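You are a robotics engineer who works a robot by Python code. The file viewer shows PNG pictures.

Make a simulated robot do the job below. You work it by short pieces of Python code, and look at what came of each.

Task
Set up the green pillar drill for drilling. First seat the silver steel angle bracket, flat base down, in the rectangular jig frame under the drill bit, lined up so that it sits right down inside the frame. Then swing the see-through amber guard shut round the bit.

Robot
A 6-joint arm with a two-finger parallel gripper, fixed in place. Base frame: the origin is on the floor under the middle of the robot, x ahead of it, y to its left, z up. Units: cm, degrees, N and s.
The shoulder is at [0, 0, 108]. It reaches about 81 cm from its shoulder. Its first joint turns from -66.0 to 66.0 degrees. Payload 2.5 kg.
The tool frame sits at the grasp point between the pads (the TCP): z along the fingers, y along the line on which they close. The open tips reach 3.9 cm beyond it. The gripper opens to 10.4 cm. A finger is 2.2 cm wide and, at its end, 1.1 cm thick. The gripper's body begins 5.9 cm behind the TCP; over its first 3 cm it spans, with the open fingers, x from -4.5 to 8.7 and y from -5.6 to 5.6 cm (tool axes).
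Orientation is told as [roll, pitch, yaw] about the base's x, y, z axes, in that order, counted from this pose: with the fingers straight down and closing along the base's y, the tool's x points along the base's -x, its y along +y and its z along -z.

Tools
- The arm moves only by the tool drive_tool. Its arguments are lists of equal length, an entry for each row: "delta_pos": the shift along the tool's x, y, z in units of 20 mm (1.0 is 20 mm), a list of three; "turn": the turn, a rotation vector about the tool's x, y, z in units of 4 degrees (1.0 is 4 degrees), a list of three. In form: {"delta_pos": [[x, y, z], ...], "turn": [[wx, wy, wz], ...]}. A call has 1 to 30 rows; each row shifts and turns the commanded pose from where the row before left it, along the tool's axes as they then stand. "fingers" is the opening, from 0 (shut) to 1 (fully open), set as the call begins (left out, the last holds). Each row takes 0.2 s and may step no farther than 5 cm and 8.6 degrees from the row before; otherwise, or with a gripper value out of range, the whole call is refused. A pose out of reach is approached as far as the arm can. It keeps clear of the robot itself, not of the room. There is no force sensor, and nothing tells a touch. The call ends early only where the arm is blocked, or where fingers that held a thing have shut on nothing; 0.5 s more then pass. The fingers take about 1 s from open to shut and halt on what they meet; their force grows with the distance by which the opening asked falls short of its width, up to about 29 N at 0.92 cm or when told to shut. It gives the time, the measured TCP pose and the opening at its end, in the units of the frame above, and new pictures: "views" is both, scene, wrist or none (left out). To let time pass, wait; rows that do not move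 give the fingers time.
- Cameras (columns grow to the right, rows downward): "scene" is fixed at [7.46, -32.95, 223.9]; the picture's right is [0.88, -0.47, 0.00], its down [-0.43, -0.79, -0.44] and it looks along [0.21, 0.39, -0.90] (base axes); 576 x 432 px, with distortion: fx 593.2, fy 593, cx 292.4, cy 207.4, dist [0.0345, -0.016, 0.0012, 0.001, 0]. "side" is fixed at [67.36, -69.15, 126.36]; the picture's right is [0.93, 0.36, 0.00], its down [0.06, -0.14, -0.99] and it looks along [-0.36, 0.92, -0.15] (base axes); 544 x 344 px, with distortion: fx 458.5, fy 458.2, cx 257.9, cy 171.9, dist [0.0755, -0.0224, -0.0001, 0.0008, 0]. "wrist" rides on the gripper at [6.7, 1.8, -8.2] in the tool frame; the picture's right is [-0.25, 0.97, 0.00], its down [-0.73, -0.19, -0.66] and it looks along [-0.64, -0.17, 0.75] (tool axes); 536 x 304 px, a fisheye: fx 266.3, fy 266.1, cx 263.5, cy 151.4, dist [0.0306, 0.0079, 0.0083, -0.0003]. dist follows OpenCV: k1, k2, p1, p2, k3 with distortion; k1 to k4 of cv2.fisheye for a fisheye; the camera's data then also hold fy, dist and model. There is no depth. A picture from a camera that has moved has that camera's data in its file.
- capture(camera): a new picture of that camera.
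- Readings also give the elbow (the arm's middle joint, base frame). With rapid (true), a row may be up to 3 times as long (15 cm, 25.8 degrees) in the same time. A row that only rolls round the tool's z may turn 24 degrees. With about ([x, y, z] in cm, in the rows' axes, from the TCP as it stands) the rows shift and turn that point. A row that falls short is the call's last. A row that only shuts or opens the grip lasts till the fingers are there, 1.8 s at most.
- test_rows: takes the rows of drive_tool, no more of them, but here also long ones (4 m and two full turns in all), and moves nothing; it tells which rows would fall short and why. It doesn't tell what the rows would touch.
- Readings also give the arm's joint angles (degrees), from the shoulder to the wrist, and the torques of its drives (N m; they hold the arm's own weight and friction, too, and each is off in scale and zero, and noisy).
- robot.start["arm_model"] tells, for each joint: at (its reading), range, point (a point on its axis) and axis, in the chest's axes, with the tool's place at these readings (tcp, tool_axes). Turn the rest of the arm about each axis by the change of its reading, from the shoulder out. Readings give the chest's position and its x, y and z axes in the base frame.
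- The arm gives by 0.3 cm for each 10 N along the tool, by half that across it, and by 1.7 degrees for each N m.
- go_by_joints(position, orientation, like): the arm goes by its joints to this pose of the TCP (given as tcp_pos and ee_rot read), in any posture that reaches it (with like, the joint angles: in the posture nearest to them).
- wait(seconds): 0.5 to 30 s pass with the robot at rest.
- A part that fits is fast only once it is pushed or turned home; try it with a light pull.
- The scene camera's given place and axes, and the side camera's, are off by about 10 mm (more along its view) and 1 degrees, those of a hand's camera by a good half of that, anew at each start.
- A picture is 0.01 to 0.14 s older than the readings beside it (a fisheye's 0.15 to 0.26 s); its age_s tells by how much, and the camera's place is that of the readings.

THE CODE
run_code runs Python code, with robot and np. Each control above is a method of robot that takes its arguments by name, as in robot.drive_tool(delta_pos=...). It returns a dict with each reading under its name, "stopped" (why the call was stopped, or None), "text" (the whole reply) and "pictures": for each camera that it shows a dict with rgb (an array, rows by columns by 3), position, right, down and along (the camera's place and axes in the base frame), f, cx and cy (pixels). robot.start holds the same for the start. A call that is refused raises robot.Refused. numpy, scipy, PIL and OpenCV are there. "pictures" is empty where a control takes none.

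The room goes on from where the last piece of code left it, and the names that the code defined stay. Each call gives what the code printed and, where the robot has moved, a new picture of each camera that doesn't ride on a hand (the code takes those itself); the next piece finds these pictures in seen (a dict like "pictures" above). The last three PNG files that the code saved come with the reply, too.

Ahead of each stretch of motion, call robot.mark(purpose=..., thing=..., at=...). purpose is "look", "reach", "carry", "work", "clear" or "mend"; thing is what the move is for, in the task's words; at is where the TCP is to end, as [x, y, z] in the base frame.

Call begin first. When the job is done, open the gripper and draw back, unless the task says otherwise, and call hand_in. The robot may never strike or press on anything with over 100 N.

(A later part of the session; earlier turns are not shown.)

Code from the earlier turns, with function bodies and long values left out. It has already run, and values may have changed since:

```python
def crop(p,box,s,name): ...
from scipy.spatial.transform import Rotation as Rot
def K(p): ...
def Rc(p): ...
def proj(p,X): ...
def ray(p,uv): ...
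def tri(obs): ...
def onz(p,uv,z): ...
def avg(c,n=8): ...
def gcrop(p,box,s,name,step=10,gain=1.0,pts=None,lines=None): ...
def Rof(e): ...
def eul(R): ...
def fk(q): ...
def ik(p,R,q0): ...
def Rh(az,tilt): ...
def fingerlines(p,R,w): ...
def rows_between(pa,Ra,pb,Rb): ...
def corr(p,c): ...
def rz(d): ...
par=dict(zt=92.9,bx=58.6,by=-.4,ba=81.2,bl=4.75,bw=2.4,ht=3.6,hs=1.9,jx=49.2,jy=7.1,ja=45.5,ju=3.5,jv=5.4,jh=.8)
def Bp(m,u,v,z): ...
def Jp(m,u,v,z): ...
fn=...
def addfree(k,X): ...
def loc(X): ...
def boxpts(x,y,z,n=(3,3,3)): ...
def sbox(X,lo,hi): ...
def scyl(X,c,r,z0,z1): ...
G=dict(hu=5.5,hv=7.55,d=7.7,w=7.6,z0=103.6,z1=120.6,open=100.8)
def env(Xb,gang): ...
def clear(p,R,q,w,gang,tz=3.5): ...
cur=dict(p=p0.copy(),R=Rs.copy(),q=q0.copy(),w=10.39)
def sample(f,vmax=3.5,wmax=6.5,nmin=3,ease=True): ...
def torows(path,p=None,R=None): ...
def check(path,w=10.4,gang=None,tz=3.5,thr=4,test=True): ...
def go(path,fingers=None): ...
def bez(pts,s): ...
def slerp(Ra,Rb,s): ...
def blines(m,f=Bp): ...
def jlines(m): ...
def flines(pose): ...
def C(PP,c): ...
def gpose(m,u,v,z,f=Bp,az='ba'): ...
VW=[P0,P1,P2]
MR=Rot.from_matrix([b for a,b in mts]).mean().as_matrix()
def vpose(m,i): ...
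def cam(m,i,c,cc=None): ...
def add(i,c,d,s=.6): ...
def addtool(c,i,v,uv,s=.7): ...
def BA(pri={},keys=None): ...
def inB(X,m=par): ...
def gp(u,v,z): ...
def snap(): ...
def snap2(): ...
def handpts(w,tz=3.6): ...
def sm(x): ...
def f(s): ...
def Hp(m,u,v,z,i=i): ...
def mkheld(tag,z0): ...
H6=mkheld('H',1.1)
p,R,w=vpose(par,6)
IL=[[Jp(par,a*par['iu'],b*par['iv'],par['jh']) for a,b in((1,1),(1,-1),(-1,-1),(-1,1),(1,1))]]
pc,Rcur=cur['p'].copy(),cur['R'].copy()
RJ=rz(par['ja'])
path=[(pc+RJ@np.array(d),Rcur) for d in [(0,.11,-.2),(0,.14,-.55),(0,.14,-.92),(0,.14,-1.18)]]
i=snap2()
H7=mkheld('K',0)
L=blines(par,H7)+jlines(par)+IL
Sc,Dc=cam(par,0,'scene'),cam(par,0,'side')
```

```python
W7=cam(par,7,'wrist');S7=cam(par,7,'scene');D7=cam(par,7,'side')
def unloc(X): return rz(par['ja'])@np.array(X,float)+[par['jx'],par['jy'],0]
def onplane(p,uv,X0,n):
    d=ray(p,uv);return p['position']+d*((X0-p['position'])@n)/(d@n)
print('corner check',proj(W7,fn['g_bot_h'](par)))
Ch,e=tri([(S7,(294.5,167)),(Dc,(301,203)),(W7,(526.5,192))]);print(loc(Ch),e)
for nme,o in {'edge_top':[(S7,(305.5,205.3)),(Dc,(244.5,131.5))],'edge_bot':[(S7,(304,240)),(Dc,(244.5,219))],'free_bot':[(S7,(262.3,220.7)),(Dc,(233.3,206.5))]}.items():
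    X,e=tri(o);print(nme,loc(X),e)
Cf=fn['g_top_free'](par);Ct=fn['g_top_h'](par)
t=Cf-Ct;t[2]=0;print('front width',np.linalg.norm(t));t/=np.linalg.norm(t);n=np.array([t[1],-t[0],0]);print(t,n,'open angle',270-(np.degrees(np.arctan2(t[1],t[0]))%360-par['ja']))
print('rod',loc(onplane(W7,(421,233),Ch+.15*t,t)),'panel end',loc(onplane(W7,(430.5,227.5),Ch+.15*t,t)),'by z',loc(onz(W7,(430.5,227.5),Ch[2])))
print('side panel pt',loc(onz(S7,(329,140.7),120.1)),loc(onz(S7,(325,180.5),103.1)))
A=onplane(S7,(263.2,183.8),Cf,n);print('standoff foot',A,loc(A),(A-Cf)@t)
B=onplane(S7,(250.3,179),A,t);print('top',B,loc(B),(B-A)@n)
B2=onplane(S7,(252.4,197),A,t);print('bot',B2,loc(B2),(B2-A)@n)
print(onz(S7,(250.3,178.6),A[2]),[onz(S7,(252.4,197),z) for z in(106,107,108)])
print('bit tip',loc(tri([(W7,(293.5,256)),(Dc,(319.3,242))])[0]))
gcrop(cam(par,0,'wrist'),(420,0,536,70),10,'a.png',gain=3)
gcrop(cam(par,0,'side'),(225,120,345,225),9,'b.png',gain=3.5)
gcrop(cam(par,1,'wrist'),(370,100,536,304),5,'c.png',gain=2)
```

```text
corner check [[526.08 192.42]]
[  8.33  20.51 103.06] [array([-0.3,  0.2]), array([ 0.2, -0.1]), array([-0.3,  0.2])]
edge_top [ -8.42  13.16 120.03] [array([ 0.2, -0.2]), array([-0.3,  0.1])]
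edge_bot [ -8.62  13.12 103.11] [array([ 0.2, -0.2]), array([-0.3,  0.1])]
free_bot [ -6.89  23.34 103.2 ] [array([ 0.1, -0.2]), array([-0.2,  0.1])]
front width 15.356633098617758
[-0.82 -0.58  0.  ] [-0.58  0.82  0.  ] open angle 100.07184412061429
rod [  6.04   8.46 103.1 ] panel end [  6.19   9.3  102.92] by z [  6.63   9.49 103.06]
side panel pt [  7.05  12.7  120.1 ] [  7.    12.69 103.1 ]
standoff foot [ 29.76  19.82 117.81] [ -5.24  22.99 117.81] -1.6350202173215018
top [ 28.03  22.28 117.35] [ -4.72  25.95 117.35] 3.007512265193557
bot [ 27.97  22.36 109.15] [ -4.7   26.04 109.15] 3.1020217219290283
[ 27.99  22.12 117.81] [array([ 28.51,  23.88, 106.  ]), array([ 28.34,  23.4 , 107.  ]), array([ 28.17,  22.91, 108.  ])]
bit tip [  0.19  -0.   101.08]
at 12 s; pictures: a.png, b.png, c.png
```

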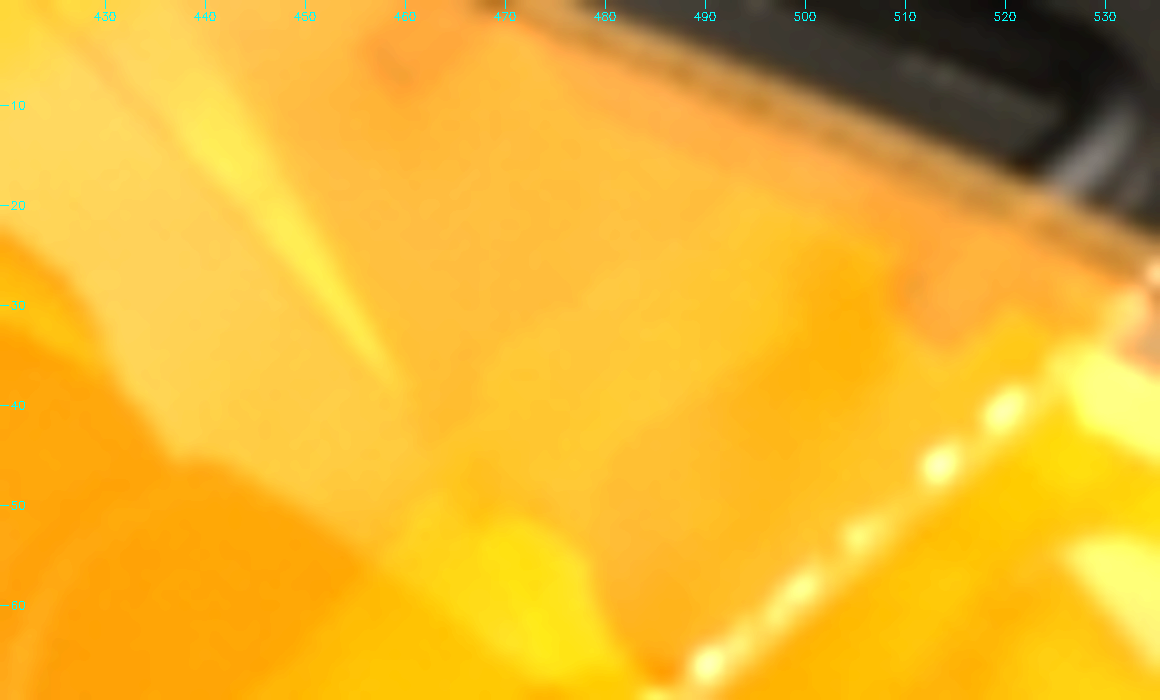

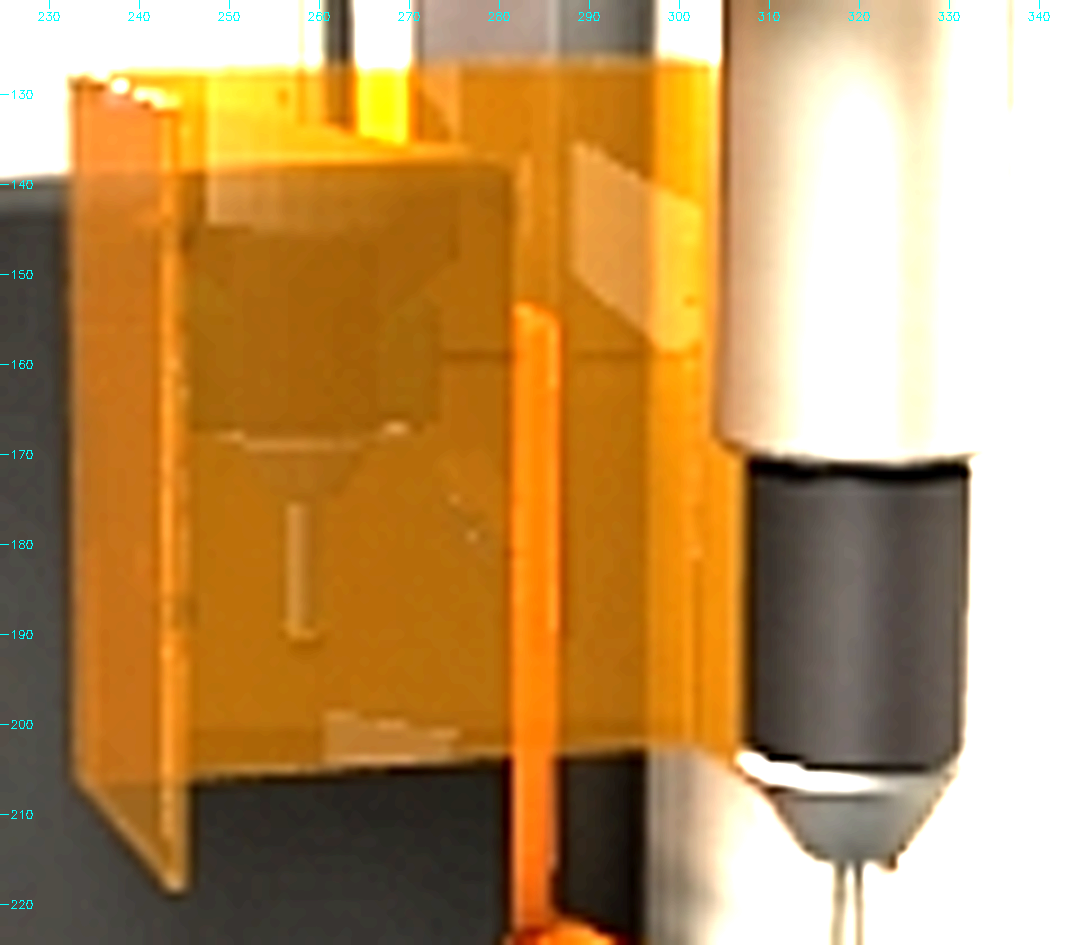

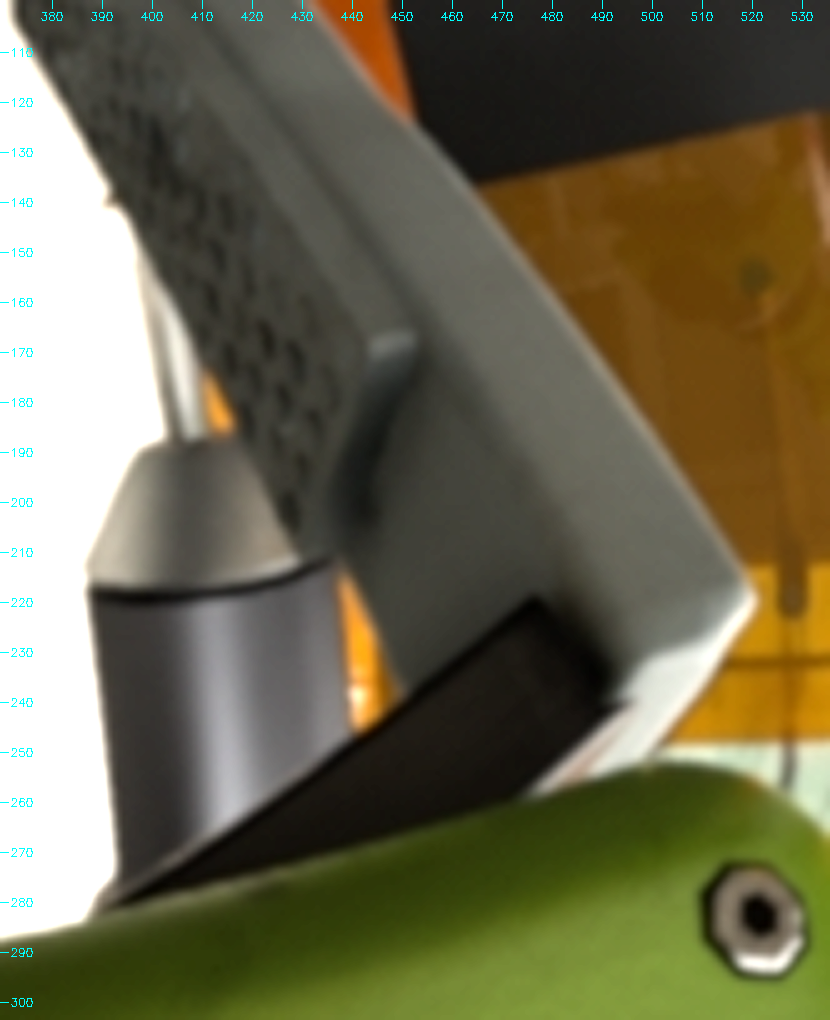

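```python
W0,W1=cam(par,0,'wrist'),cam(par,1,'wrist')
Ft,e=tri([(W1,(528,220)),(W0,(514,29)),(S7,(263.2,183.8))]);print('foot top',Ft,loc(Ft),e)
Fb,e=tri([(W1,(520.5,154.5)),(W0,(460,3))]);print('foot bot',Fb,loc(Fb),e)
Bt=onz(S7,(250.3,178.8),Ft[2]);Bb=onz(S7,(252.4,197.5),Fb[2]);print(loc(Bt),loc(Bb))
G.update(hu=6.25,hv=8.55,open=100.1,z0=103.05,z1=120.1)
HB=(Bt+Bb)/2
_env=env
def env(Xb,gang):
    d=_env(Xb,gang);X=loc(Xb);H=np.array([G['hu'],G['hv'],0]);Xg=(X-H)@rz(gang).T+H;z0,z1=G['z0'],G['z1']
    d['guard']=np.minimum.reduce([sbox(Xg,(-6.,-6.9,z0),(-5.6,8.5,z1)),sbox(Xg,(-6,8.1,z0),(6.2,8.5,z1)),sbox(Xg,(-6,-6.9,z0),(4.4,-6.5,z1))])
    d['ready']=sbox(X,(-11.1,29.15,96),(7.9,54.7,117.3));d['head']=sbox(X,(-8.9,-10.2,124),(28,10.2,150));return d
H=np.array([G['hu'],G['hv'],0])
for X in(Cf,Ct,fn['g_edge_top'](par),HB): print('closed',rz(100.1)@(loc(X)-H)+H)
cur['p'],cur['R']=vpose(par,7)[0]+[0,-.05,-.08],cur['Rm']
pa,Ra2=cur['p'].copy(),cur['R'].copy()
back=pa-Ra2[:,2]*5
path1=sample(lambda s:(pa+(back-pa)*s,Ra2),vmax=2.5)
Rk=Rh(43.5,45);tz=par['tz']
pgr=HB+Rk[:,2]*(0.7-tz);ppre=pgr-Rk[:,2]*10.5
path2=sample(lambda s:(bez([back,unloc([-16,1,108]),unloc([-19,20,120]),ppre],s),slerp(Ra2,Rk,s)))
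check(path1+path2,w=6,thr=5)
def swing(a,az0=43.5,az1=88):
    Hb=unloc([G['hu'],G['hv'],0]);b=Hb+rz(a)@(HB-Hb);R=Rh(az0+(az1-az0)*a/100,45)
    return b+R[:,2]*(0.7-tz),R
angs=np.linspace(0,100,11)
sv=cur['q'].copy();cur['q']=ik(ppre,Rk,[-20,-20,0,135,20,60,-40])[0]
check([(pgr-Rk[:,2]*d,Rk) for d in(8,6,4,2)]+[swing(a) for a in angs],w=2,gang=[100.1]*4+list(100.1-angs),test=False,thr=5);cur['q']=sv
dp,tn=torows(path1[-1:]+path2[1::2]+[(ppre,Rk)]+[swing(a) for a in angs]);print(robot.test_rows(delta_pos=dp,turn=tn)['text'])
```

```text
foot top [ 30.01  20.41 116.32] [ -4.65  23.23 116.32] [array([-1.1,  0.6]), array([ 0.6, -1.2]), array([0.2, 0.7])]
foot bot [ 29.9   20.51 107.13] [ -4.66  23.38 107.13] [array([-0.3,  0.3]), array([-0.3, -0.4])]
[ -4.16  26.21 116.32] [ -3.88  26.45 107.13]
closed [ -5.95  -6.93 120.08]
closed [ -5.96   8.43 120.14]
closed [  4.55  -6.78 120.01]
closed [ -9.45  -4.68 111.73]
0 [48.07  5.55 96.76] [   7   36    0  113   80   40 -144] 0.0 {'table': (1.3, 'f+'), 'spindle': (3.2, 'bump'), 'guard': (4.7, 'body')}
1 [47.23  4.72 97.94] [   9   34    0  114   77   41 -142] 0.0 {'table': (2.5, 'f+'), 'spindle': (4.3, 'bump'), 'guard': (4.7, 'body')}
2 [46.4   3.88 99.11] [  10   31    0  116   74   42 -141] 0.0 {'table': (3.7, 'f+'), 'spindle': (4.5, 'f+'), 'guard': (4.8, 'body')}
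3 [45.98  3.46 99.7 ] [  11   30    0  116   73   42 -140] 0.0 {'table': (4.3, 'f+'), 'spindle': (4.5, 'f+'), 'guard': (4.9, 'body')}
4 [ 45.3    2.95 100.38] [  12   28    0  117   71   43 -139] 0.0 {'spindle': (4.6, 'f-')}
5 [ 43.86   2.16 101.79] [  14   25    0  119   68   44 -138] 0.0 {'spindle': (4.8, 'f-')}
6 [ 41.53   1.51 103.96] [  16   19    0  123   63   46 -135] 0.0 {}
7 [ 39.11   1.42 106.13] [  17   13    0  126   59   48 -132] 0.0 {}
8 [ 36.67   1.8  108.25] [  18    7    0  129   55   50 -128] 0.0 {'guard': (3.8, 'f+')}
9 [ 34.27   2.57 110.31] [  18    0    0  131   50   52 -123] 0.0 {'guard': (2.8, 'f+')}
10 [ 31.92   3.67 112.28] [  17   -6    0  133   46   54 -117] 0.0 {'guard': (3.3, 'f+')}
11 [ 29.66   5.05 114.17] [  15  -13    0  135   41   55 -110] 0.0 {'guard': (4.3, 'f+')}
12 [ 27.51   6.71 115.96] [  12  -19    0  135   37   56 -102] 0.0 {'guard': (4.4, 'f-')}
13 [ 25.49   8.64 117.62] [  6 -25   0 135  32  56 -91] 0.0 {'guard': (4.5, 'f-')}
14 [ 23.67  10.88 119.14] [ -3 -29   0 134  26  53 -76] 0.0 {'guard': (4.7, 'f-'), 'ready': (4.4, 'f+')}
15 [ 22.19  13.47 120.42] [-16 -32   0 133  17  49 -56] 0.0 {'guard': (4.4, 'f-'), 'ready': (1.9, 'f+')}
16 [ 21.52  15.43 121.05] [-26 -32   0 131   8  45 -40] 0.0 {'guard': (3.8, 'f-'), 'ready': (1.2, 'f+')}
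17 [ 21.34  16.48 121.25] [-31 -31   0 131   4  43 -32] 0.0 {'guard': (3.4, 'f-'), 'ready': (0.9, 'f+')}
every row is in reach
0 [ 22.62  17.7  119.48] [-32 -27   0 132   6  36 -30] 0.0 {'guard': (2.1, 'f-'), 'ready': (0.5, 'f+')}
1 [ 23.65  18.67 118.07] [-33 -24   0 134   8  31 -30] 0.0 {'guard': (1.1, 'f-'), 'ready': (0.2, 'f+')}
2 [ 24.67  19.65 116.65] [-34 -20   0 134  11  26 -29] 0.0 {'guard': (1.0, 'f-'), 'ready': (0.0, 'f+')}
3 [ 25.7   20.62 115.24] [-35 -17   0 135  15  21 -31] 0.0 {'guard': (0.5, 'f-'), 'ready': (0.0, 'f+')}
4 [ 26.73  21.59 113.83] [-36 -13   0 135  20  16 -33] 0.0 {'guard': (0.5, 'f-'), 'ready': (0.0, 'f+'), 'estop': (4.1, 'cam')}
5 [ 26.24  17.95 113.83] [-23 -16   0 138  42  27 -71] 0.0 {'guard': (0.7, 'f-'), 'ready': (2.3, 'f+')}
6 [ 26.38  14.27 113.83] [ -8 -17   0 138  45  42 -95] 0.0 {'guard': (0.9, 'f-')}
7 [ 27.16  10.65 113.83] [   5  -14    0  136   41   57 -113] 0.0 {'guard': (1.1, 'f-')}
8 [ 28.54   7.21 113.83] [  15   -8    0  131   35   68 -126] 0.0 {'guard': (1.1, 'f-')}
9 [ 30.49   4.05 113.83] [  21   -1    0  124   29   77 -135] 0.0 {'guard': (1.1, 'f-')}
10 [ 32.96   1.26 113.83] [  24    6    0  116   24   84 -141] 0.0 {'guard': (1.1, 'f-')}
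11 [ 35.87  -1.08 113.83] [  26   14    0  106   19   91 -145] 0.0 {'guard': (1.1, 'f-')}
12 [ 39.13  -2.89 113.83] [  26   22    0   94   14   98 -148] 0.0 {'guard': (1.1, 'f-')}
13 [ 42.66  -4.12 113.83] [  25   30    0   80    8  107 -151] 0.0 {'head': (4.0, 'body'), 'guard': (1.1, 'f-')}
14 [ 46.36  -4.73 113.83] [  23   39    0   64    2  117 -153] 0.0 {'head': (2.9, 'bump'), 'guard': (1.2, 'f-')}
every row is in reach
at 12 s; pictures: scene, side
```

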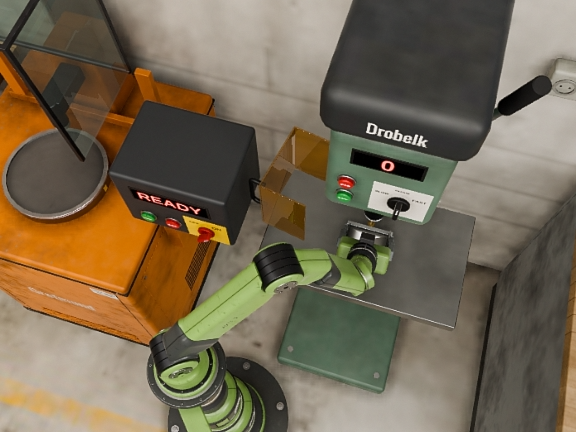

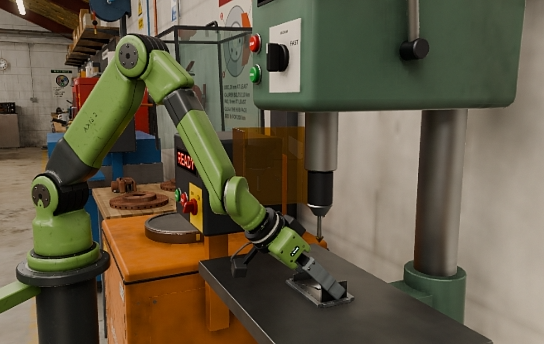

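```python
Rk=Rh(47.5,45);HB[2]=111.4
pgr=HB+Rk[:,2]*(0.7-tz);ppre=pgr-Rk[:,2]*11.8
path2=sample(lambda s:(bez([back,unloc([-17,0.5,109]),unloc([-20,20,120]),ppre],s),slerp(Ra2,Rk,s)))
q=cur['q'];mn={}
for j,(p,R) in enumerate(path2):
    q,e=ik(p,R,q)
    for k,v in clear(p,R,q,max(1.9,10.4-1.3*j),100.1,3.7).items(): mn[k]=min(mn.get(k,(99,)),v)
print(mn)
dp,tn=torows(path1+path2);t=robot.test_rows(delta_pos=dp,turn=tn)['text'];print(t)
assert t.startswith('every') and min(v[0] for v in mn.values())>1.3
robot.mark(purpose='clear',thing='silver steel angle bracket',at=back.tolist())
go([(pa,Ra2)],1.0)
assert cur['w']>10.3
go(path1)
i=snap2()
robot.mark(purpose='reach',thing='see-through amber guard',at=pgr.tolist())
go(path2,1.9/10.4)
j=snap2();print(i,j)
gcrop(cam(par,i,'wrist'),(100,0,536,304),3,'a.png',gain=1.5,step=20,lines=blines(par,H7))
gcrop(cam(par,j,'wrist'),(0,0,536,304),2,'b.png',gain=1.8,step=20)
gcrop(cam(par,j,'side'),(278,255,362,315),12,'c.png',gain=2.0)
```

```text
{'table': (4.8, 'f+'), 'head': (9.5, 'fore'), 'knob': (9.5, 'fore'), 'cover': (17.4, 'elb'), 'spindle': (5.6, 'f-'), 'guard': (4.1, 'f+'), 'ready': (2.3, 'f+'), 'estop': (10.5, 'f+')}
every row is in reach
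clock: 12.8
tcp_pos: [48.4, 5.99, 96.17]
ee_rot: [-0.3, -45.2, 45.5]
width: 10.41
joint angles: [6.7, 37.0, 0.0, 112.1, 81.2, 39.3, -143.9]
joint torques: [0.25, -10.57, 0.15, -3.45, 0.27, 0.63, 0.05]
elbow: [21.8, -2.57, 132.58]
joints allow a turn about the tool's z of: [310.0, -30.0]
chest position: [0.04, 0.03, 108.04]
chest axes: [[1.0, 0.0, 0.0], [0.0, 1.0, 0.0], [0.0, 0.0, 1.0]]
stopped None err [-0.08  0.02 -0.01] [0. 0. 0.]
clock: 14.0
tcp_pos: [45.97, 3.57, 99.78]
ee_rot: [-0.3, -45.2, 45.5]
width: 10.41
joint angles: [11.1, 29.8, 0.0, 116.0, 72.1, 42.3, -139.2]
joint torques: [0.33, -9.51, 0.22, -3.98, 0.31, 0.67, 0.05]
elbow: [18.34, -3.52, 135.63]
joints allow a turn about the tool's z of: [310.0, -30.0]
chest position: [0.04, 0.03, 108.04]
chest axes: [[1.0, 0.0, 0.0], [0.0, 1.0, 0.0], [0.0, 0.0, 1.0]]
stopped None err [-0.01  0.11  0.08] [0. 0. 0.]
clock: 17.3
tcp_pos: [21.18, 15.47, 121.99]
ee_rot: [-0.2, -44.9, 47.3]
width: 1.91
joint angles: [-22.9, -31.6, 0.0, 128.9, 11.8, 50.5, -49.9]
joint torques: [0.59, -1.19, 0.07, -5.49, 0.42, -0.46, -0.02]
elbow: [-13.5, -5.86, 137.31]
joints allow a turn about the tool's z of: [220.0, -120.0]
chest position: [0.04, 0.03, 108.04]
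chest axes: [[1.0, 0.0, 0.0], [0.0, 1.0, 0.0], [0.0, 0.0, 1.0]]
stopped None err [-0.01  0.13  0.15] [-0.17 -0.04 -0.34]
8 9
at 17 s; pictures: scene, side, a.png, b.png, c.png
```

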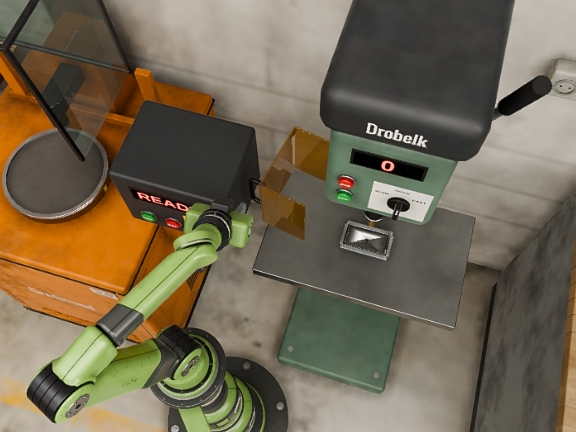

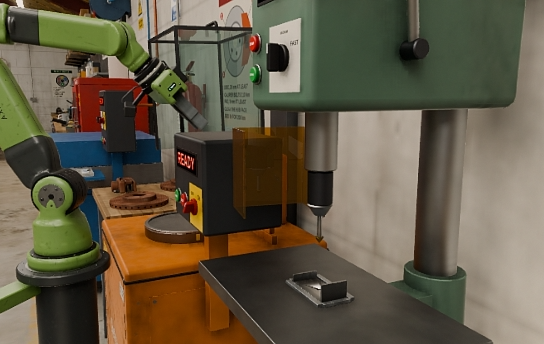

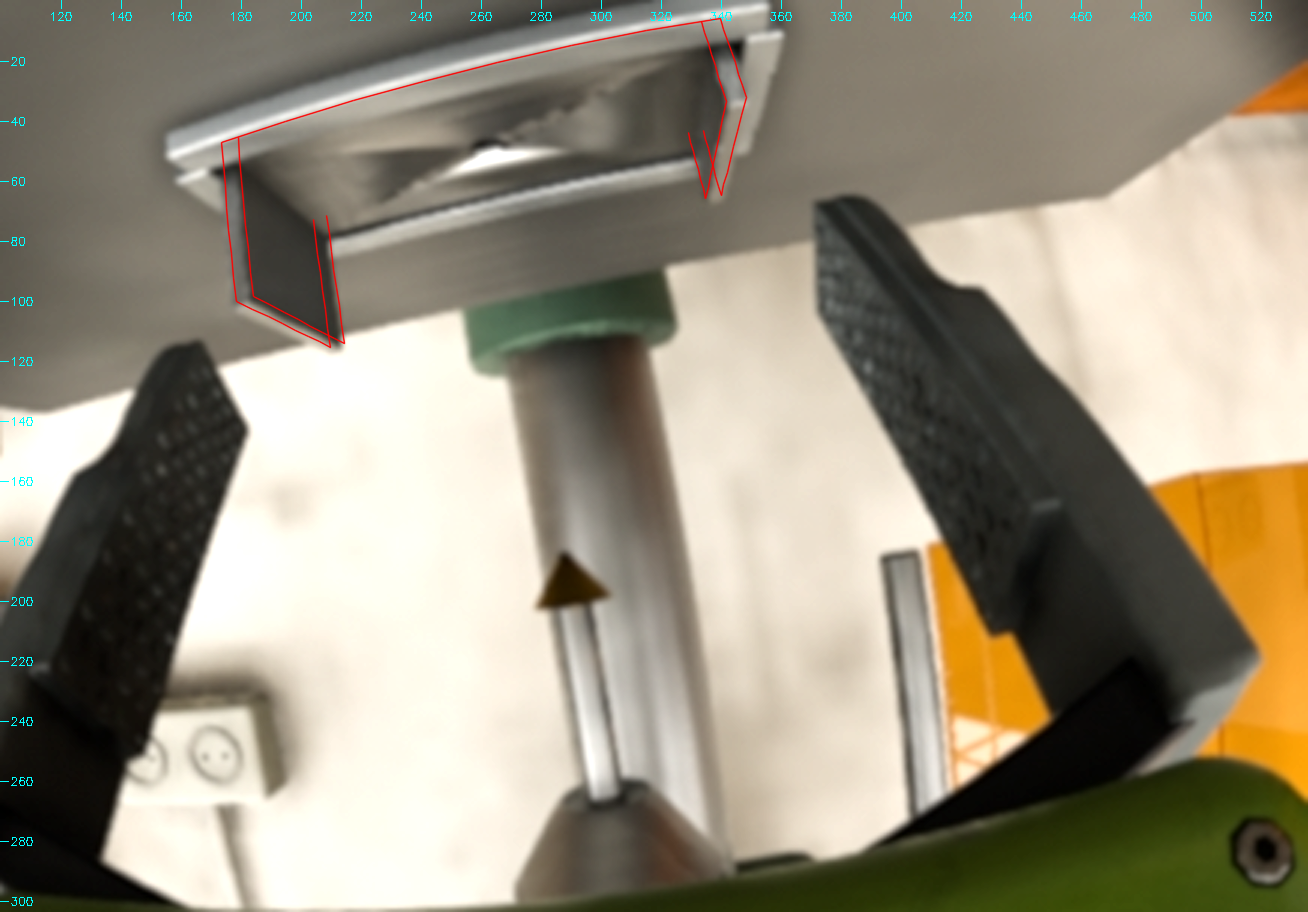

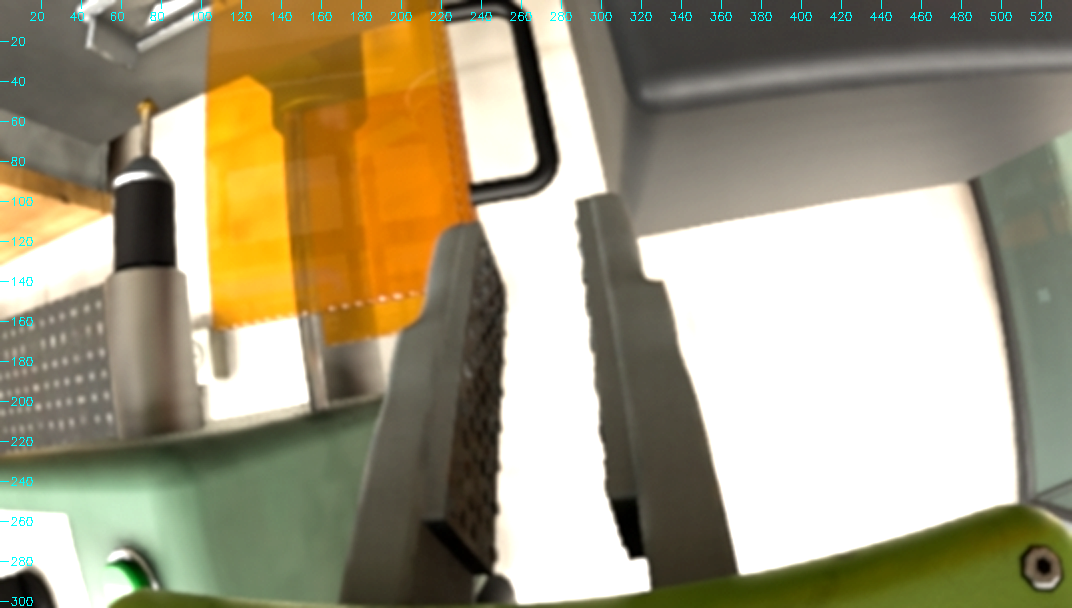

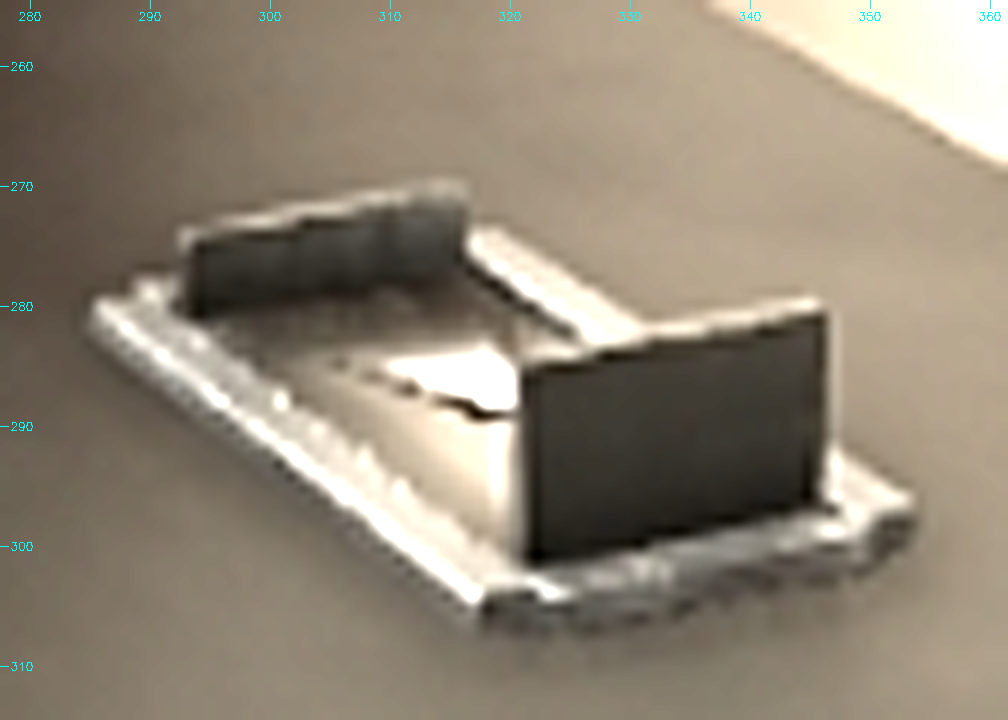

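```python
W9=cam(par,9,'wrist');W8=cam(par,8,'wrist');S9=cam(par,9,'scene');D9=cam(par,9,'side')
p9,R9,w9=vpose(par,9)
HL=[[Ft,[HB[0],HB[1],116.3],[HB[0],HB[1],107.1],Fb]]
BL=[[unloc(x) for x in[(-11.1,29.15,100),(-11.1,29.15,117.25),(7.85,29.15,117.25),(7.85,29.15,100)]]]
GL=[[Cf,Cf-[0,0,17]],[unloc([G['hu'],G['hv'],103]),unloc([G['hu'],G['hv'],124])],[fn['g_edge_top'](par),fn['g_edge_bot'](par)]]
gcrop(W9,(195,0,345,170),6,'a.png',gain=1.3,lines=HL+BL+GL+flines(vpose(par,9)))
gcrop(W9,(85,120,205,225),8,'b.png',gain=1.3,lines=GL)
gcrop(D9,(150,60,260,170),8,'c.png',gain=1.6,lines=HL+BL+flines(vpose(par,9)))
for nme,uv in dict(Lin=(238,109.5),Lout=(219,114),Rin=(288,98.5),Rout=(310,96),Rstep0=(321,139.5),Rstep1=(330.5,139.5),R2=(338,168),R3=(352,222),R4=(368,286),Lstep=(201,165),L4=(170,302)).items():
    print(nme,R9.T@(onplane(W9,uv,p9+1.1*R9[:,0],R9[:,0])-p9))
```

```text
Lin [ 1.1  -1.1   2.08]
Lout [ 1.1  -1.98  2.08]
Rin [1.1  1.09 2.08]
Rout [1.1  2.01 1.92]
Rstep0 [ 1.1   1.97 -0.96]
Rstep1 [ 1.1   2.27 -1.05]
R2 [ 1.1   2.25 -2.36]
R3 [ 1.1   2.24 -4.22]
R4 [ 1.1   2.26 -5.87]
Lstep [ 1.1  -2.22 -1.08]
L4 [ 1.1  -2.28 -5.87]
at 17 s; pictures: a.png, b.png, c.png
```

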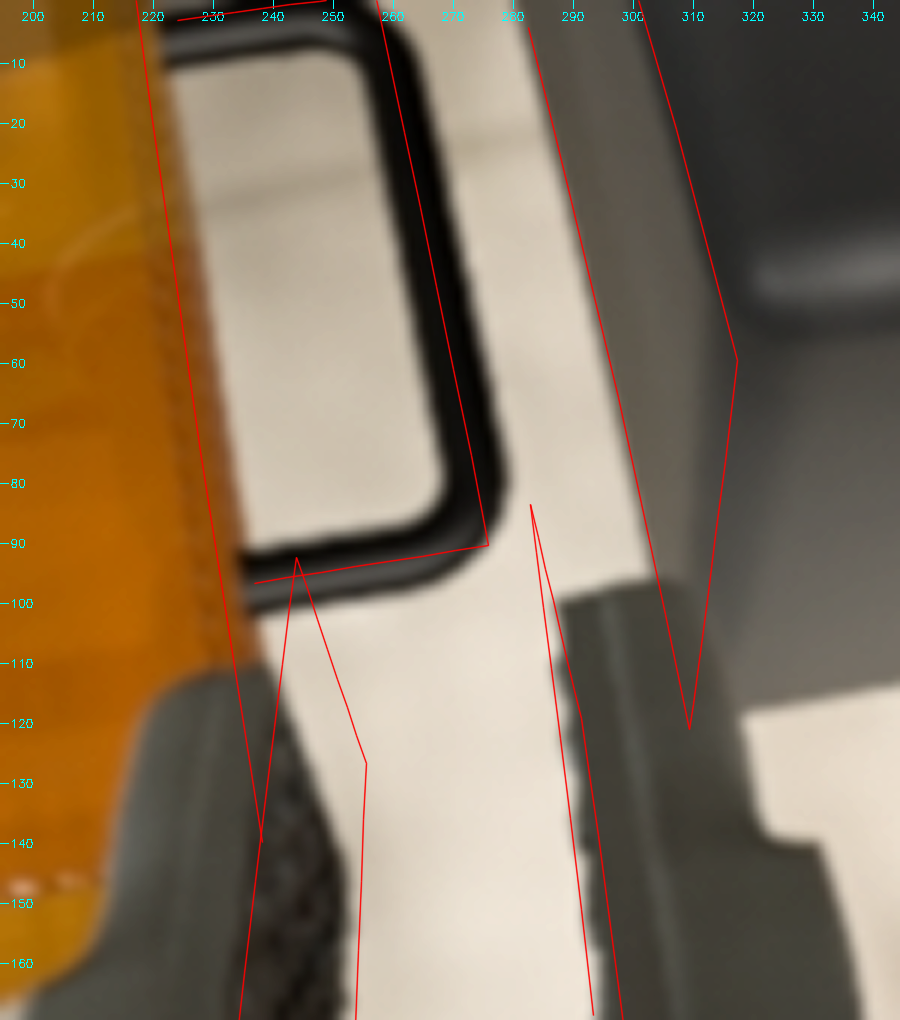

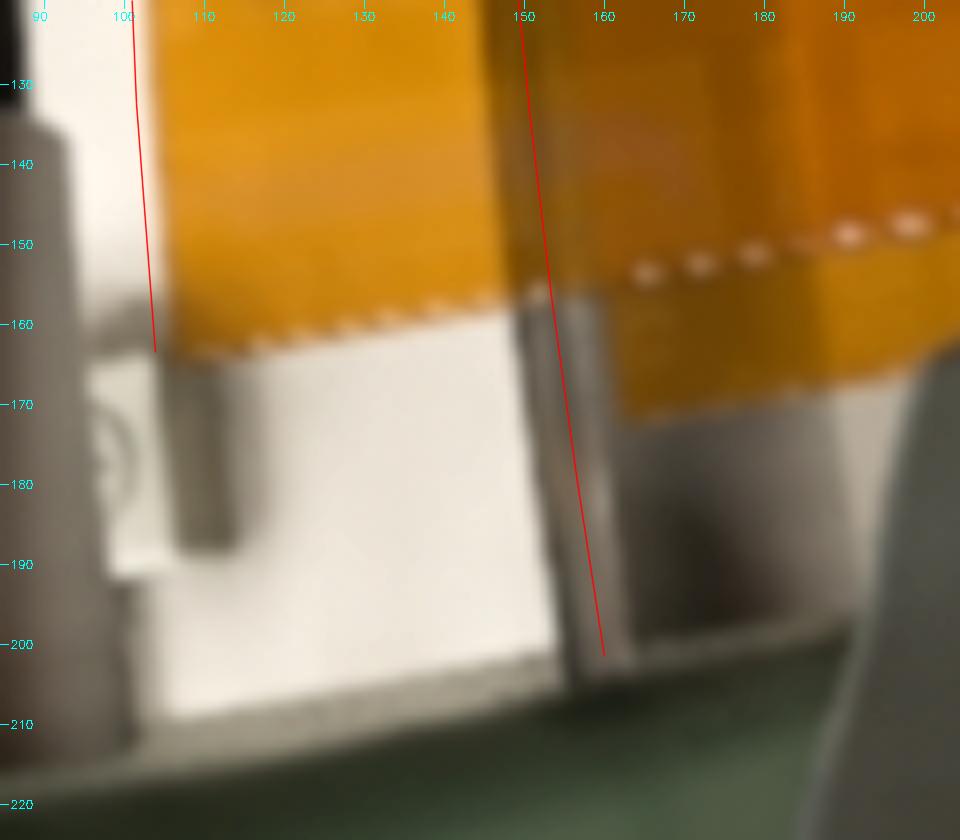

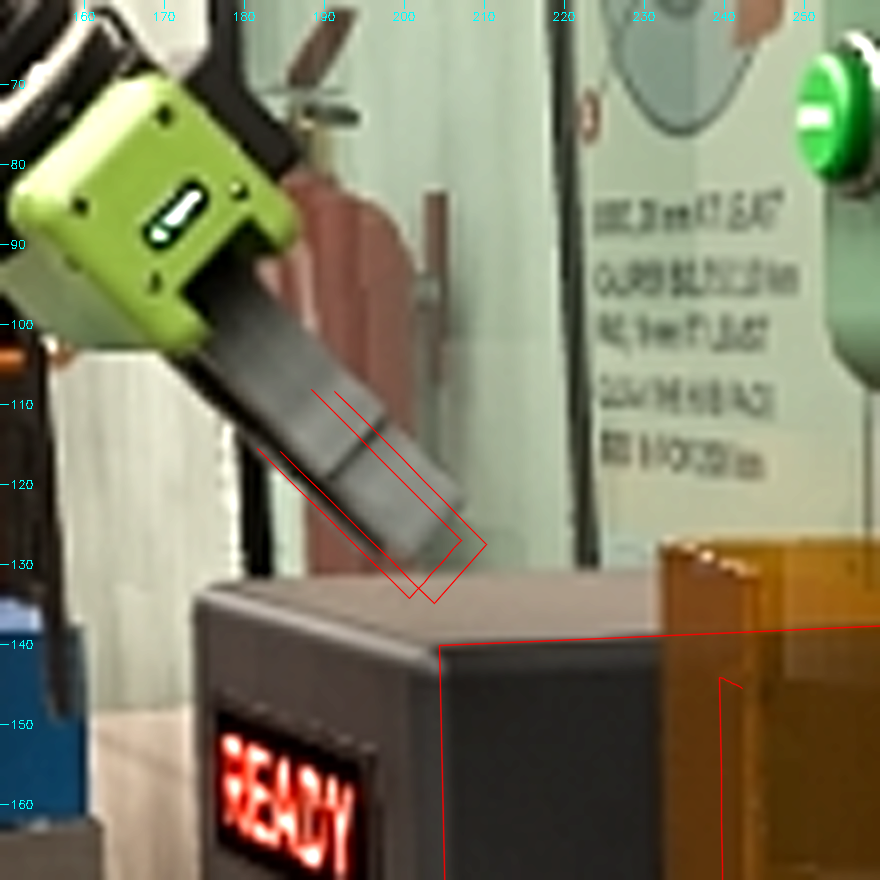

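```python
def vline(obs):
    A=[];b=[]
    for p,uv in obs:
        d=ray(p,uv);n=np.array([-d[1],d[0]]);n/=np.linalg.norm(n);A.append(n);b.append(n@p['position'][:2])
    x=np.linalg.lstsq(np.array(A),np.array(b),rcond=None)[0];return np.r_[x,0],np.array(A)@x-b
X,e=vline([(W7,(421,233)),(W8,(399.5,184.5)),(W8,(409,260)),(W9,(158.3,200)),(W9,(153.5,162))]);print('rod',loc(X),e)
X,e=tri([(W9,(275.5,90.8)),(S9,(250.3,178.6))]);print('bar top',loc(X),e)
X,e=tri([(W9,(257.3,1.8)),(S9,(252.4,197.8))]);print('bar bot',loc(X),e)
for uv in[(273.7,78),(266.5,44),(260,15)]: print(loc(onplane(W9,uv,HB,rz(par['ja'])[:,0])))
for uv in[(186.5,88),(174,104),(168,68),(150,85)]: print('body',R9.T@(onplane(D9,uv,p9-8.3*R9[:,1],R9[:,1])-p9))
for uv in[(207.5,122),(200,129.5)]: print('tip',R9.T@(onplane(D9,uv,p9-2*R9[:,1],R9[:,1])-p9))
p7,R7,_=vpose(par,7)
for uv in[(345.3,290),(337.7,299.5)]: print('tip open',R7.T@(onplane(D7,uv,p7-6.1*R7[:,1],R7[:,1])-p7))
_hp2=handpts
def handpts(w,tz=2.2):
    d=_hp2(w,tz)
    for s,n in((1,'f+'),(-1,'f-')):
        d[n]=np.vstack([boxpts((-1.1,1.1),(s*w/2,s*(w/2+1.1)),(tz-3.1,tz),(4,2,8)),boxpts((-1.15,1.15),(s*w/2,s*(w/2+1.35)),(-8.2,tz-3.1),(4,2,14))])
    d['body']=boxpts((-2.4,2.4),(-8.3,8.3),(-13.5,-8.2),(9,25,5))
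    return d
tz=2.2;HB[2]=112.9
pgr=HB+Rk[:,2]*(0.9-tz)
cur['p'],cur['R']=p9.copy(),R9.copy()
path3=sample(lambda s:(bez([p9,pgr-Rk[:,2]*6-[0,0,.3],pgr],s),slerp(R9,Rk,s*2)),vmax=2.2)
check(path3,w=1.9,tz=2.2,thr=3)
```

```text
rod [6.03 8.53 0.  ] [ 0.07 -0.   -0.07  0.06 -0.06]
bar top [ -4.12  26.26 116.34] [array([-0.5, -0.1]), array([-0.2, -0.1])]
bar bot [ -4.18  26.31 107.6 ] [array([0.1, 0. ]), array([0.1, 0. ])]
[ -4.02  26.35 115.22]
[ -4.02  26.32 112.04]
[ -4.02  26.29 109.  ]
body [-1.49 -8.3  -7.03]
body [ 2.31 -8.3  -6.72]
body [ -1.6   -8.3  -11.85]
body [  2.93  -8.3  -12.08]
tip [-1.22 -2.    2.12]
tip [ 1.01 -2.    2.  ]
tip open [-1.06 -6.1   3.64]
tip open [ 0.96 -6.1   3.56]
0 [ 21.52  15.89 121.61] [-24 -31   0 130  12  48 -49] 0.0 {}
1 [ 22.26  16.66 120.72] [-26 -29   0 130  13  44 -47] 0.0 {'ready': (1.8, 'f+')}
2 [ 23.36  17.81 119.37] [-28 -25   0 132  16  39 -46] 0.0 {'guard': (2.1, 'f-'), 'ready': (1.0, 'f+')}
3 [ 24.45  18.95 118.01] [-29 -22   0 132  19  33 -46] 0.0 {'guard': (1.0, 'f-'), 'ready': (0.9, 'f+')}
4 [ 25.53  20.09 116.63] [-31 -18   0 133  23  28 -47] 0.0 {'guard': (0.9, 'f-'), 'ready': (0.7, 'f+')}
5 [ 26.59  21.23 115.23] [-32 -14   0 133  28  23 -49] 0.0 {'guard': (0.6, 'f-'), 'ready': (0.6, 'f+')}
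6 [ 27.28  21.98 114.29] [-33 -11   0 133  32  20 -51] 0.0 {'guard': (0.6, 'f-'), 'ready': (0.6, 'f+')}
7 [ 27.63  22.36 113.82] [-33 -10   0 133  34  19 -53] 0.0 {'guard': (0.6, 'f-'), 'ready': (0.6, 'f+')}
every row is in reach
at 17 s; pictures: scene, side
```

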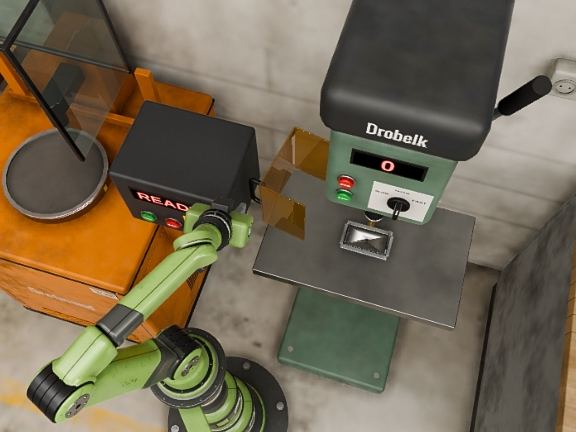

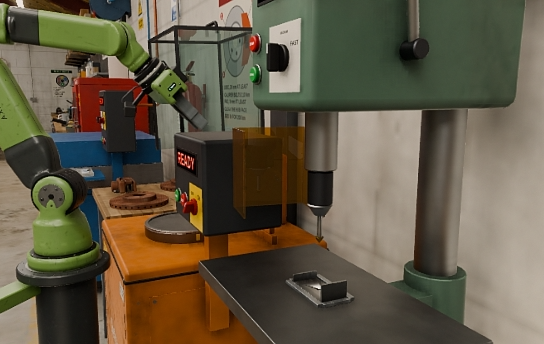

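```python
Uv=rz(par['ja'])[:,0];Vv=rz(par['ja'])[:,1]
for uv in[(330,116),(345,113.3)]: print('box far edge',loc(onplane(W9,uv,unloc([7.5,0,0]),Uv)))
for uv in[(283.5,10),(302,94)]: print('box side far',loc(onplane(W9,uv,unloc([7.3,0,0]),Uv)))
for uv in[(335,40),(335,47),(335,54)]: print('front edge',loc(onz(W9,uv,116.9)))
print('panel corner',loc(onplane(W9,(233,75),Cf,Uv)),'top',loc(onplane(W9,(206,146.5),Cf,t if isinstance(t,np.ndarray) else rz(par['ja']+169.9)[:,0])))
def handpts(w,tz=2.2):
    d={}
    for s,n in((1,'f+'),(-1,'f-')):
        d[n]=np.vstack([boxpts((-1.1,1.1),(s*w/2,s*(w/2+1.1)),(tz-3.1,tz),(6,3,16)),boxpts((-1.15,1.15),(s*w/2,s*(w/2+1.33)),(-5.9,tz-3.1),(4,2,14))])
    d['body']=boxpts((-2.2,2.2),(-6.3,6.3),(-11.5,-5.9),(12,33,4))
    d['bump']=boxpts((-4.6,-2.2),(-2,2),(-11,-5.9),(4,5,5))
    d['cam']=np.array([6.7,1.8,-8.2])+boxpts((-1.4,1.4),(-1.4,1.4),(-2.4,.4),(4,4,4))@MR
    return d
def seg(X,a,b):
    a=np.array(a);b=np.array(b);s=np.clip((X-a)@(b-a)/((b-a)@(b-a)),0,1);return np.linalg.norm(X-a-s[:,None]*(b-a),axis=1)
G.update(hu=6.15,hv=8.53);H=np.array([G['hu'],G['hv'],0])
BAR=np.array([-4.1,26.3,0]);nn=rz(79.9)[:,0]
hp=[BAR-3*nn+[0,0,116.33],BAR-1*nn+[0,0,116.33],BAR-.3*nn+[0,0,116.03],BAR+[0,0,115.33],BAR+[0,0,107.4],BAR-3*nn+[0,0,107.3]]
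_env2=env
def env(Xb,gang):
    d=_env2(Xb,gang);X=loc(Xb);Xo=(X-H)@rz(gang-100.1).T+H
    d['handle']=np.minimum.reduce([seg(Xo,a,b) for a,b in zip(hp[:-1],hp[1:])])-.4
    d['ready']=sbox(X,(-11.4,29.05,96),(7.9,54.7,117.25));return d
def gr(az,tl,dep,zF,a=0):
    R=Rh(az,tl);b=unloc(H+rz(a)@(BAR-H));F=b+dep*rz(az)[:,0]+[0,0,zF]
    return F-R@np.array([-1.1,0,2.15]),R
qq=np.array([-33,-10,0,133,34,19,-53.])
for az in(47,49):
 for tl in(36,39,42):
  for dep,zF in((.7,113.7),(.7,114.0),(.9,113.7)):
    p,R=gr(az,tl,dep,zF);c=clear(p,R,qq,1.9,100.1,2.15);print(az,tl,dep,zF,{k:c[k] for k in('ready','guard','handle')})
```

```text
box far edge [  7.5   31.73 117.18]
box far edge [  7.5   33.63 117.18]
box side far [  7.3   29.05 101.43]
box side far [  7.3   28.91 113.86]
front edge [-12.4   30.08 116.9 ]
front edge [-11.55  30.17 116.9 ]
front edge [-10.6   30.28 116.9 ]
panel corner [ -6.85  23.64 115.35] top [ -7.25  21.03 120.16]
47 36 0.7 113.7 {'ready': (0.5, 'f+'), 'guard': (0.3, 'body'), 'handle': (0.2, 'f-')}
47 36 0.7 114.0 {'ready': (0.5, 'f+'), 'guard': (0.6, 'body'), 'handle': (0.1, 'f-')}
47 36 0.9 113.7 {'ready': (0.5, 'f+'), 'guard': (0.3, 'body'), 'handle': (0.0, 'f-')}
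47 39 0.7 113.7 {'ready': (0.5, 'f+'), 'guard': (0.4, 'body'), 'handle': (0.3, 'f-')}
47 39 0.7 114.0 {'ready': (0.5, 'f+'), 'guard': (0.6, 'body'), 'handle': (0.2, 'f-')}
47 39 0.9 113.7 {'ready': (0.5, 'f+'), 'guard': (0.3, 'body'), 'handle': (0.2, 'f-')}
47 42 0.7 113.7 {'ready': (0.2, 'body'), 'guard': (0.4, 'body'), 'handle': (0.5, 'f-')}
47 42 0.7 114.0 {'ready': (0.5, 'f+'), 'guard': (0.7, 'body'), 'handle': (0.3, 'f-')}
47 42 0.9 113.7 {'ready': (0.2, 'body'), 'guard': (0.3, 'body'), 'handle': (0.3, 'f-')}
49 36 0.7 113.7 {'ready': (0.5, 'f+'), 'guard': (0.3, 'body'), 'handle': (0.1, 'f-')}
49 36 0.7 114.0 {'ready': (0.5, 'f+'), 'guard': (0.4, 'body'), 'handle': (-0.0, 'f-')}
49 36 0.9 113.7 {'ready': (0.5, 'f+'), 'guard': (0.1, 'body'), 'handle': (-0.1, 'f-')}
49 39 0.7 113.7 {'ready': (0.6, 'f+'), 'guard': (0.3, 'body'), 'handle': (0.3, 'f-')}
49 39 0.7 114.0 {'ready': (0.6, 'f+'), 'guard': (0.4, 'body'), 'handle': (0.1, 'f-')}
49 39 0.9 113.7 {'ready': (0.5, 'f+'), 'guard': (0.1, 'body'), 'handle': (0.1, 'f-')}
49 42 0.7 113.7 {'ready': (0.2, 'body'), 'guard': (0.3, 'body'), 'handle': (0.4, 'f-')}
49 42 0.7 114.0 {'ready': (0.5, 'body'), 'guard': (0.5, 'body'), 'handle': (0.3, 'f-')}
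49 42 0.9 113.7 {'ready': (0.2, 'body'), 'guard': (0.1, 'body'), 'handle': (0.2, 'f-')}
at 17 s; pictures: none, as the robot has not moved
```

```python
pgr,Rk=gr(47,42,.7,114.0)
pm_=pgr-Rk[:,2]*2.2
path3=sample(lambda s:(bez([p9,pgr-Rk[:,2]*6,pm_],s),slerp(R9,Rk,s*1.5)),vmax=2.2)
q=cur['q']
for p,R in path3:
    q,e=ik(p,R,q);c=clear(p,R,q,1.9,100.1,2.15);assert min(v[0] for v in c.values())>=.45,c
robot.mark(purpose='reach',thing='see-through amber guard',at=pgr.tolist())
go(path3)
i=snap2();print(i,VW[i]['pose'][0],cur['p'])
def hlines(a=0): return [[unloc(H+rz(a)@(x-H)) for x in hp]]
def glines(a=0):
    pts=[unloc(H+rz(a)@(loc(x)*[1,1,0]-H)) for x in(fn['g_edge_top'](par),Cf,Ct)]
    return [[x+[0,0,z] for x in pts] for z in(103.07,120.1)]+[[x+[0,0,103.07],x+[0,0,120.1]] for x in pts]
def fl2(pose,tz=2.15):
    p,R,w=pose
    return [[p+R@np.array(v) for v in [(-1.1,s*w/2,-2),(-1.1,s*w/2,tz),(1.1,s*w/2,tz),(1.1,s*w/2,-2)]] for s in(-1,1)]+[[p+R@np.array(v) for v in[(2.2,6.3,-5.9),(2.2,-6.3,-5.9),(-2.2,-6.3,-5.9),(-2.2,-6.3,-11.5),(2.2,-6.3,-11.5),(2.2,-6.3,-5.9)]]]
L=hlines()+glines()+BL+fl2(vpose(par,i))
gcrop(cam(par,i,'wrist'),(130,0,450,304),3,'a.png',gain=1.6,step=20,lines=L)
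gcrop(cam(par,i,'side'),(165,90,265,200),9,'b.png',gain=2,lines=L)
gcrop(cam(par,i,'scene'),(205,160,295,250),10,'c.png',gain=1.8,lines=L)
```

```text
Traceback (most recent call last):
  File "code32", line 7, in <module>
    q,e=ik(p,R,q);c=clear(p,R,q,1.9,100.1,2.15);assert min(v[0] for v in c.values())>=.45,c
                                                       ^^^^^^^^^^^^^^^^^^^^^^^^^^^^^^^^^^
AssertionError: {'table': (22.5, 'f-'), 'head': (9.7, 'body'), 'knob': (12.1, 'body'), 'cover': (18.3, 'fore'), 'spindle': (19.3, 'body'), 'guard': (0.8, 'f-'), 'ready': (0.6, 'f+'), 'estop': (7.9, 'f+'), 'handle': (0.4, 'f-')}
at 17 s; pictures: none, as the robot has not moved
```

```python
robot.mark(purpose='reach',thing='see-through amber guard',at=pgr.tolist())
go(path3)
i=snap2();print(i,VW[i]['pose'][0],cur['p'])
def hlines(a=0): return [[unloc(H+rz(a)@(x-H)) for x in hp]]
def glines(a=0):
    pts=[unloc(H+rz(a)@(loc(x)*[1,1,0]-H)) for x in(fn['g_edge_top'](par),Cf,Ct)]
    return [[x+[0,0,z] for x in pts] for z in(103.07,120.1)]+[[x+[0,0,103.07],x+[0,0,120.1]] for x in pts]
def fl2(pose,tz=2.15):
    p,R,w=pose
    return [[p+R@np.array(v) for v in [(-1.1,s*w/2,-2),(-1.1,s*w/2,tz),(1.1,s*w/2,tz),(1.1,s*w/2,-2)]] for s in(-1,1)]+[[p+R@np.array(v) for v in[(2.2,6.3,-5.9),(2.2,-6.3,-5.9),(-2.2,-6.3,-5.9),(-2.2,-6.3,-11.5),(2.2,-6.3,-11.5),(2.2,-6.3,-5.9)]]]
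L=hlines()+glines()+BL+fl2(vpose(par,i))
gcrop(cam(par,i,'wrist'),(130,0,450,304),3,'a.png',gain=1.6,step=20,lines=L)
gcrop(cam(par,i,'side'),(165,90,265,200),9,'b.png',gain=2,lines=L)
gcrop(cam(par,i,'scene'),(205,160,295,250),10,'c.png',gain=1.8,lines=L)
```

```text
clock: 19.1
tcp_pos: [26.27, 20.85, 116.34]
ee_rot: [0.3, -42.1, 47.1]
width: 1.91
joint angles: [-31.7, -15.0, 0.0, 129.6, 16.5, 30.7, -41.4]
joint torques: [0.04, -3.27, 0.16, -5.26, 0.28, -0.52, -0.04]
elbow: [-5.1, -3.15, 140.74]
joints allow a turn about the tool's z of: [210.0, -130.0]
chest position: [0.04, 0.03, 108.04]
chest axes: [[1.0, 0.0, 0.0], [0.0, 1.0, 0.0], [0.0, 0.0, 1.0]]
stopped None err [ 0.12  0.1  -0.16] [0.22 0.09 0.3 ]
10 [ 26.23  20.79 116.39] [ 26.15  20.75 116.5 ]
at 19 s; pictures: scene, side, a.png, b.png, c.png
```

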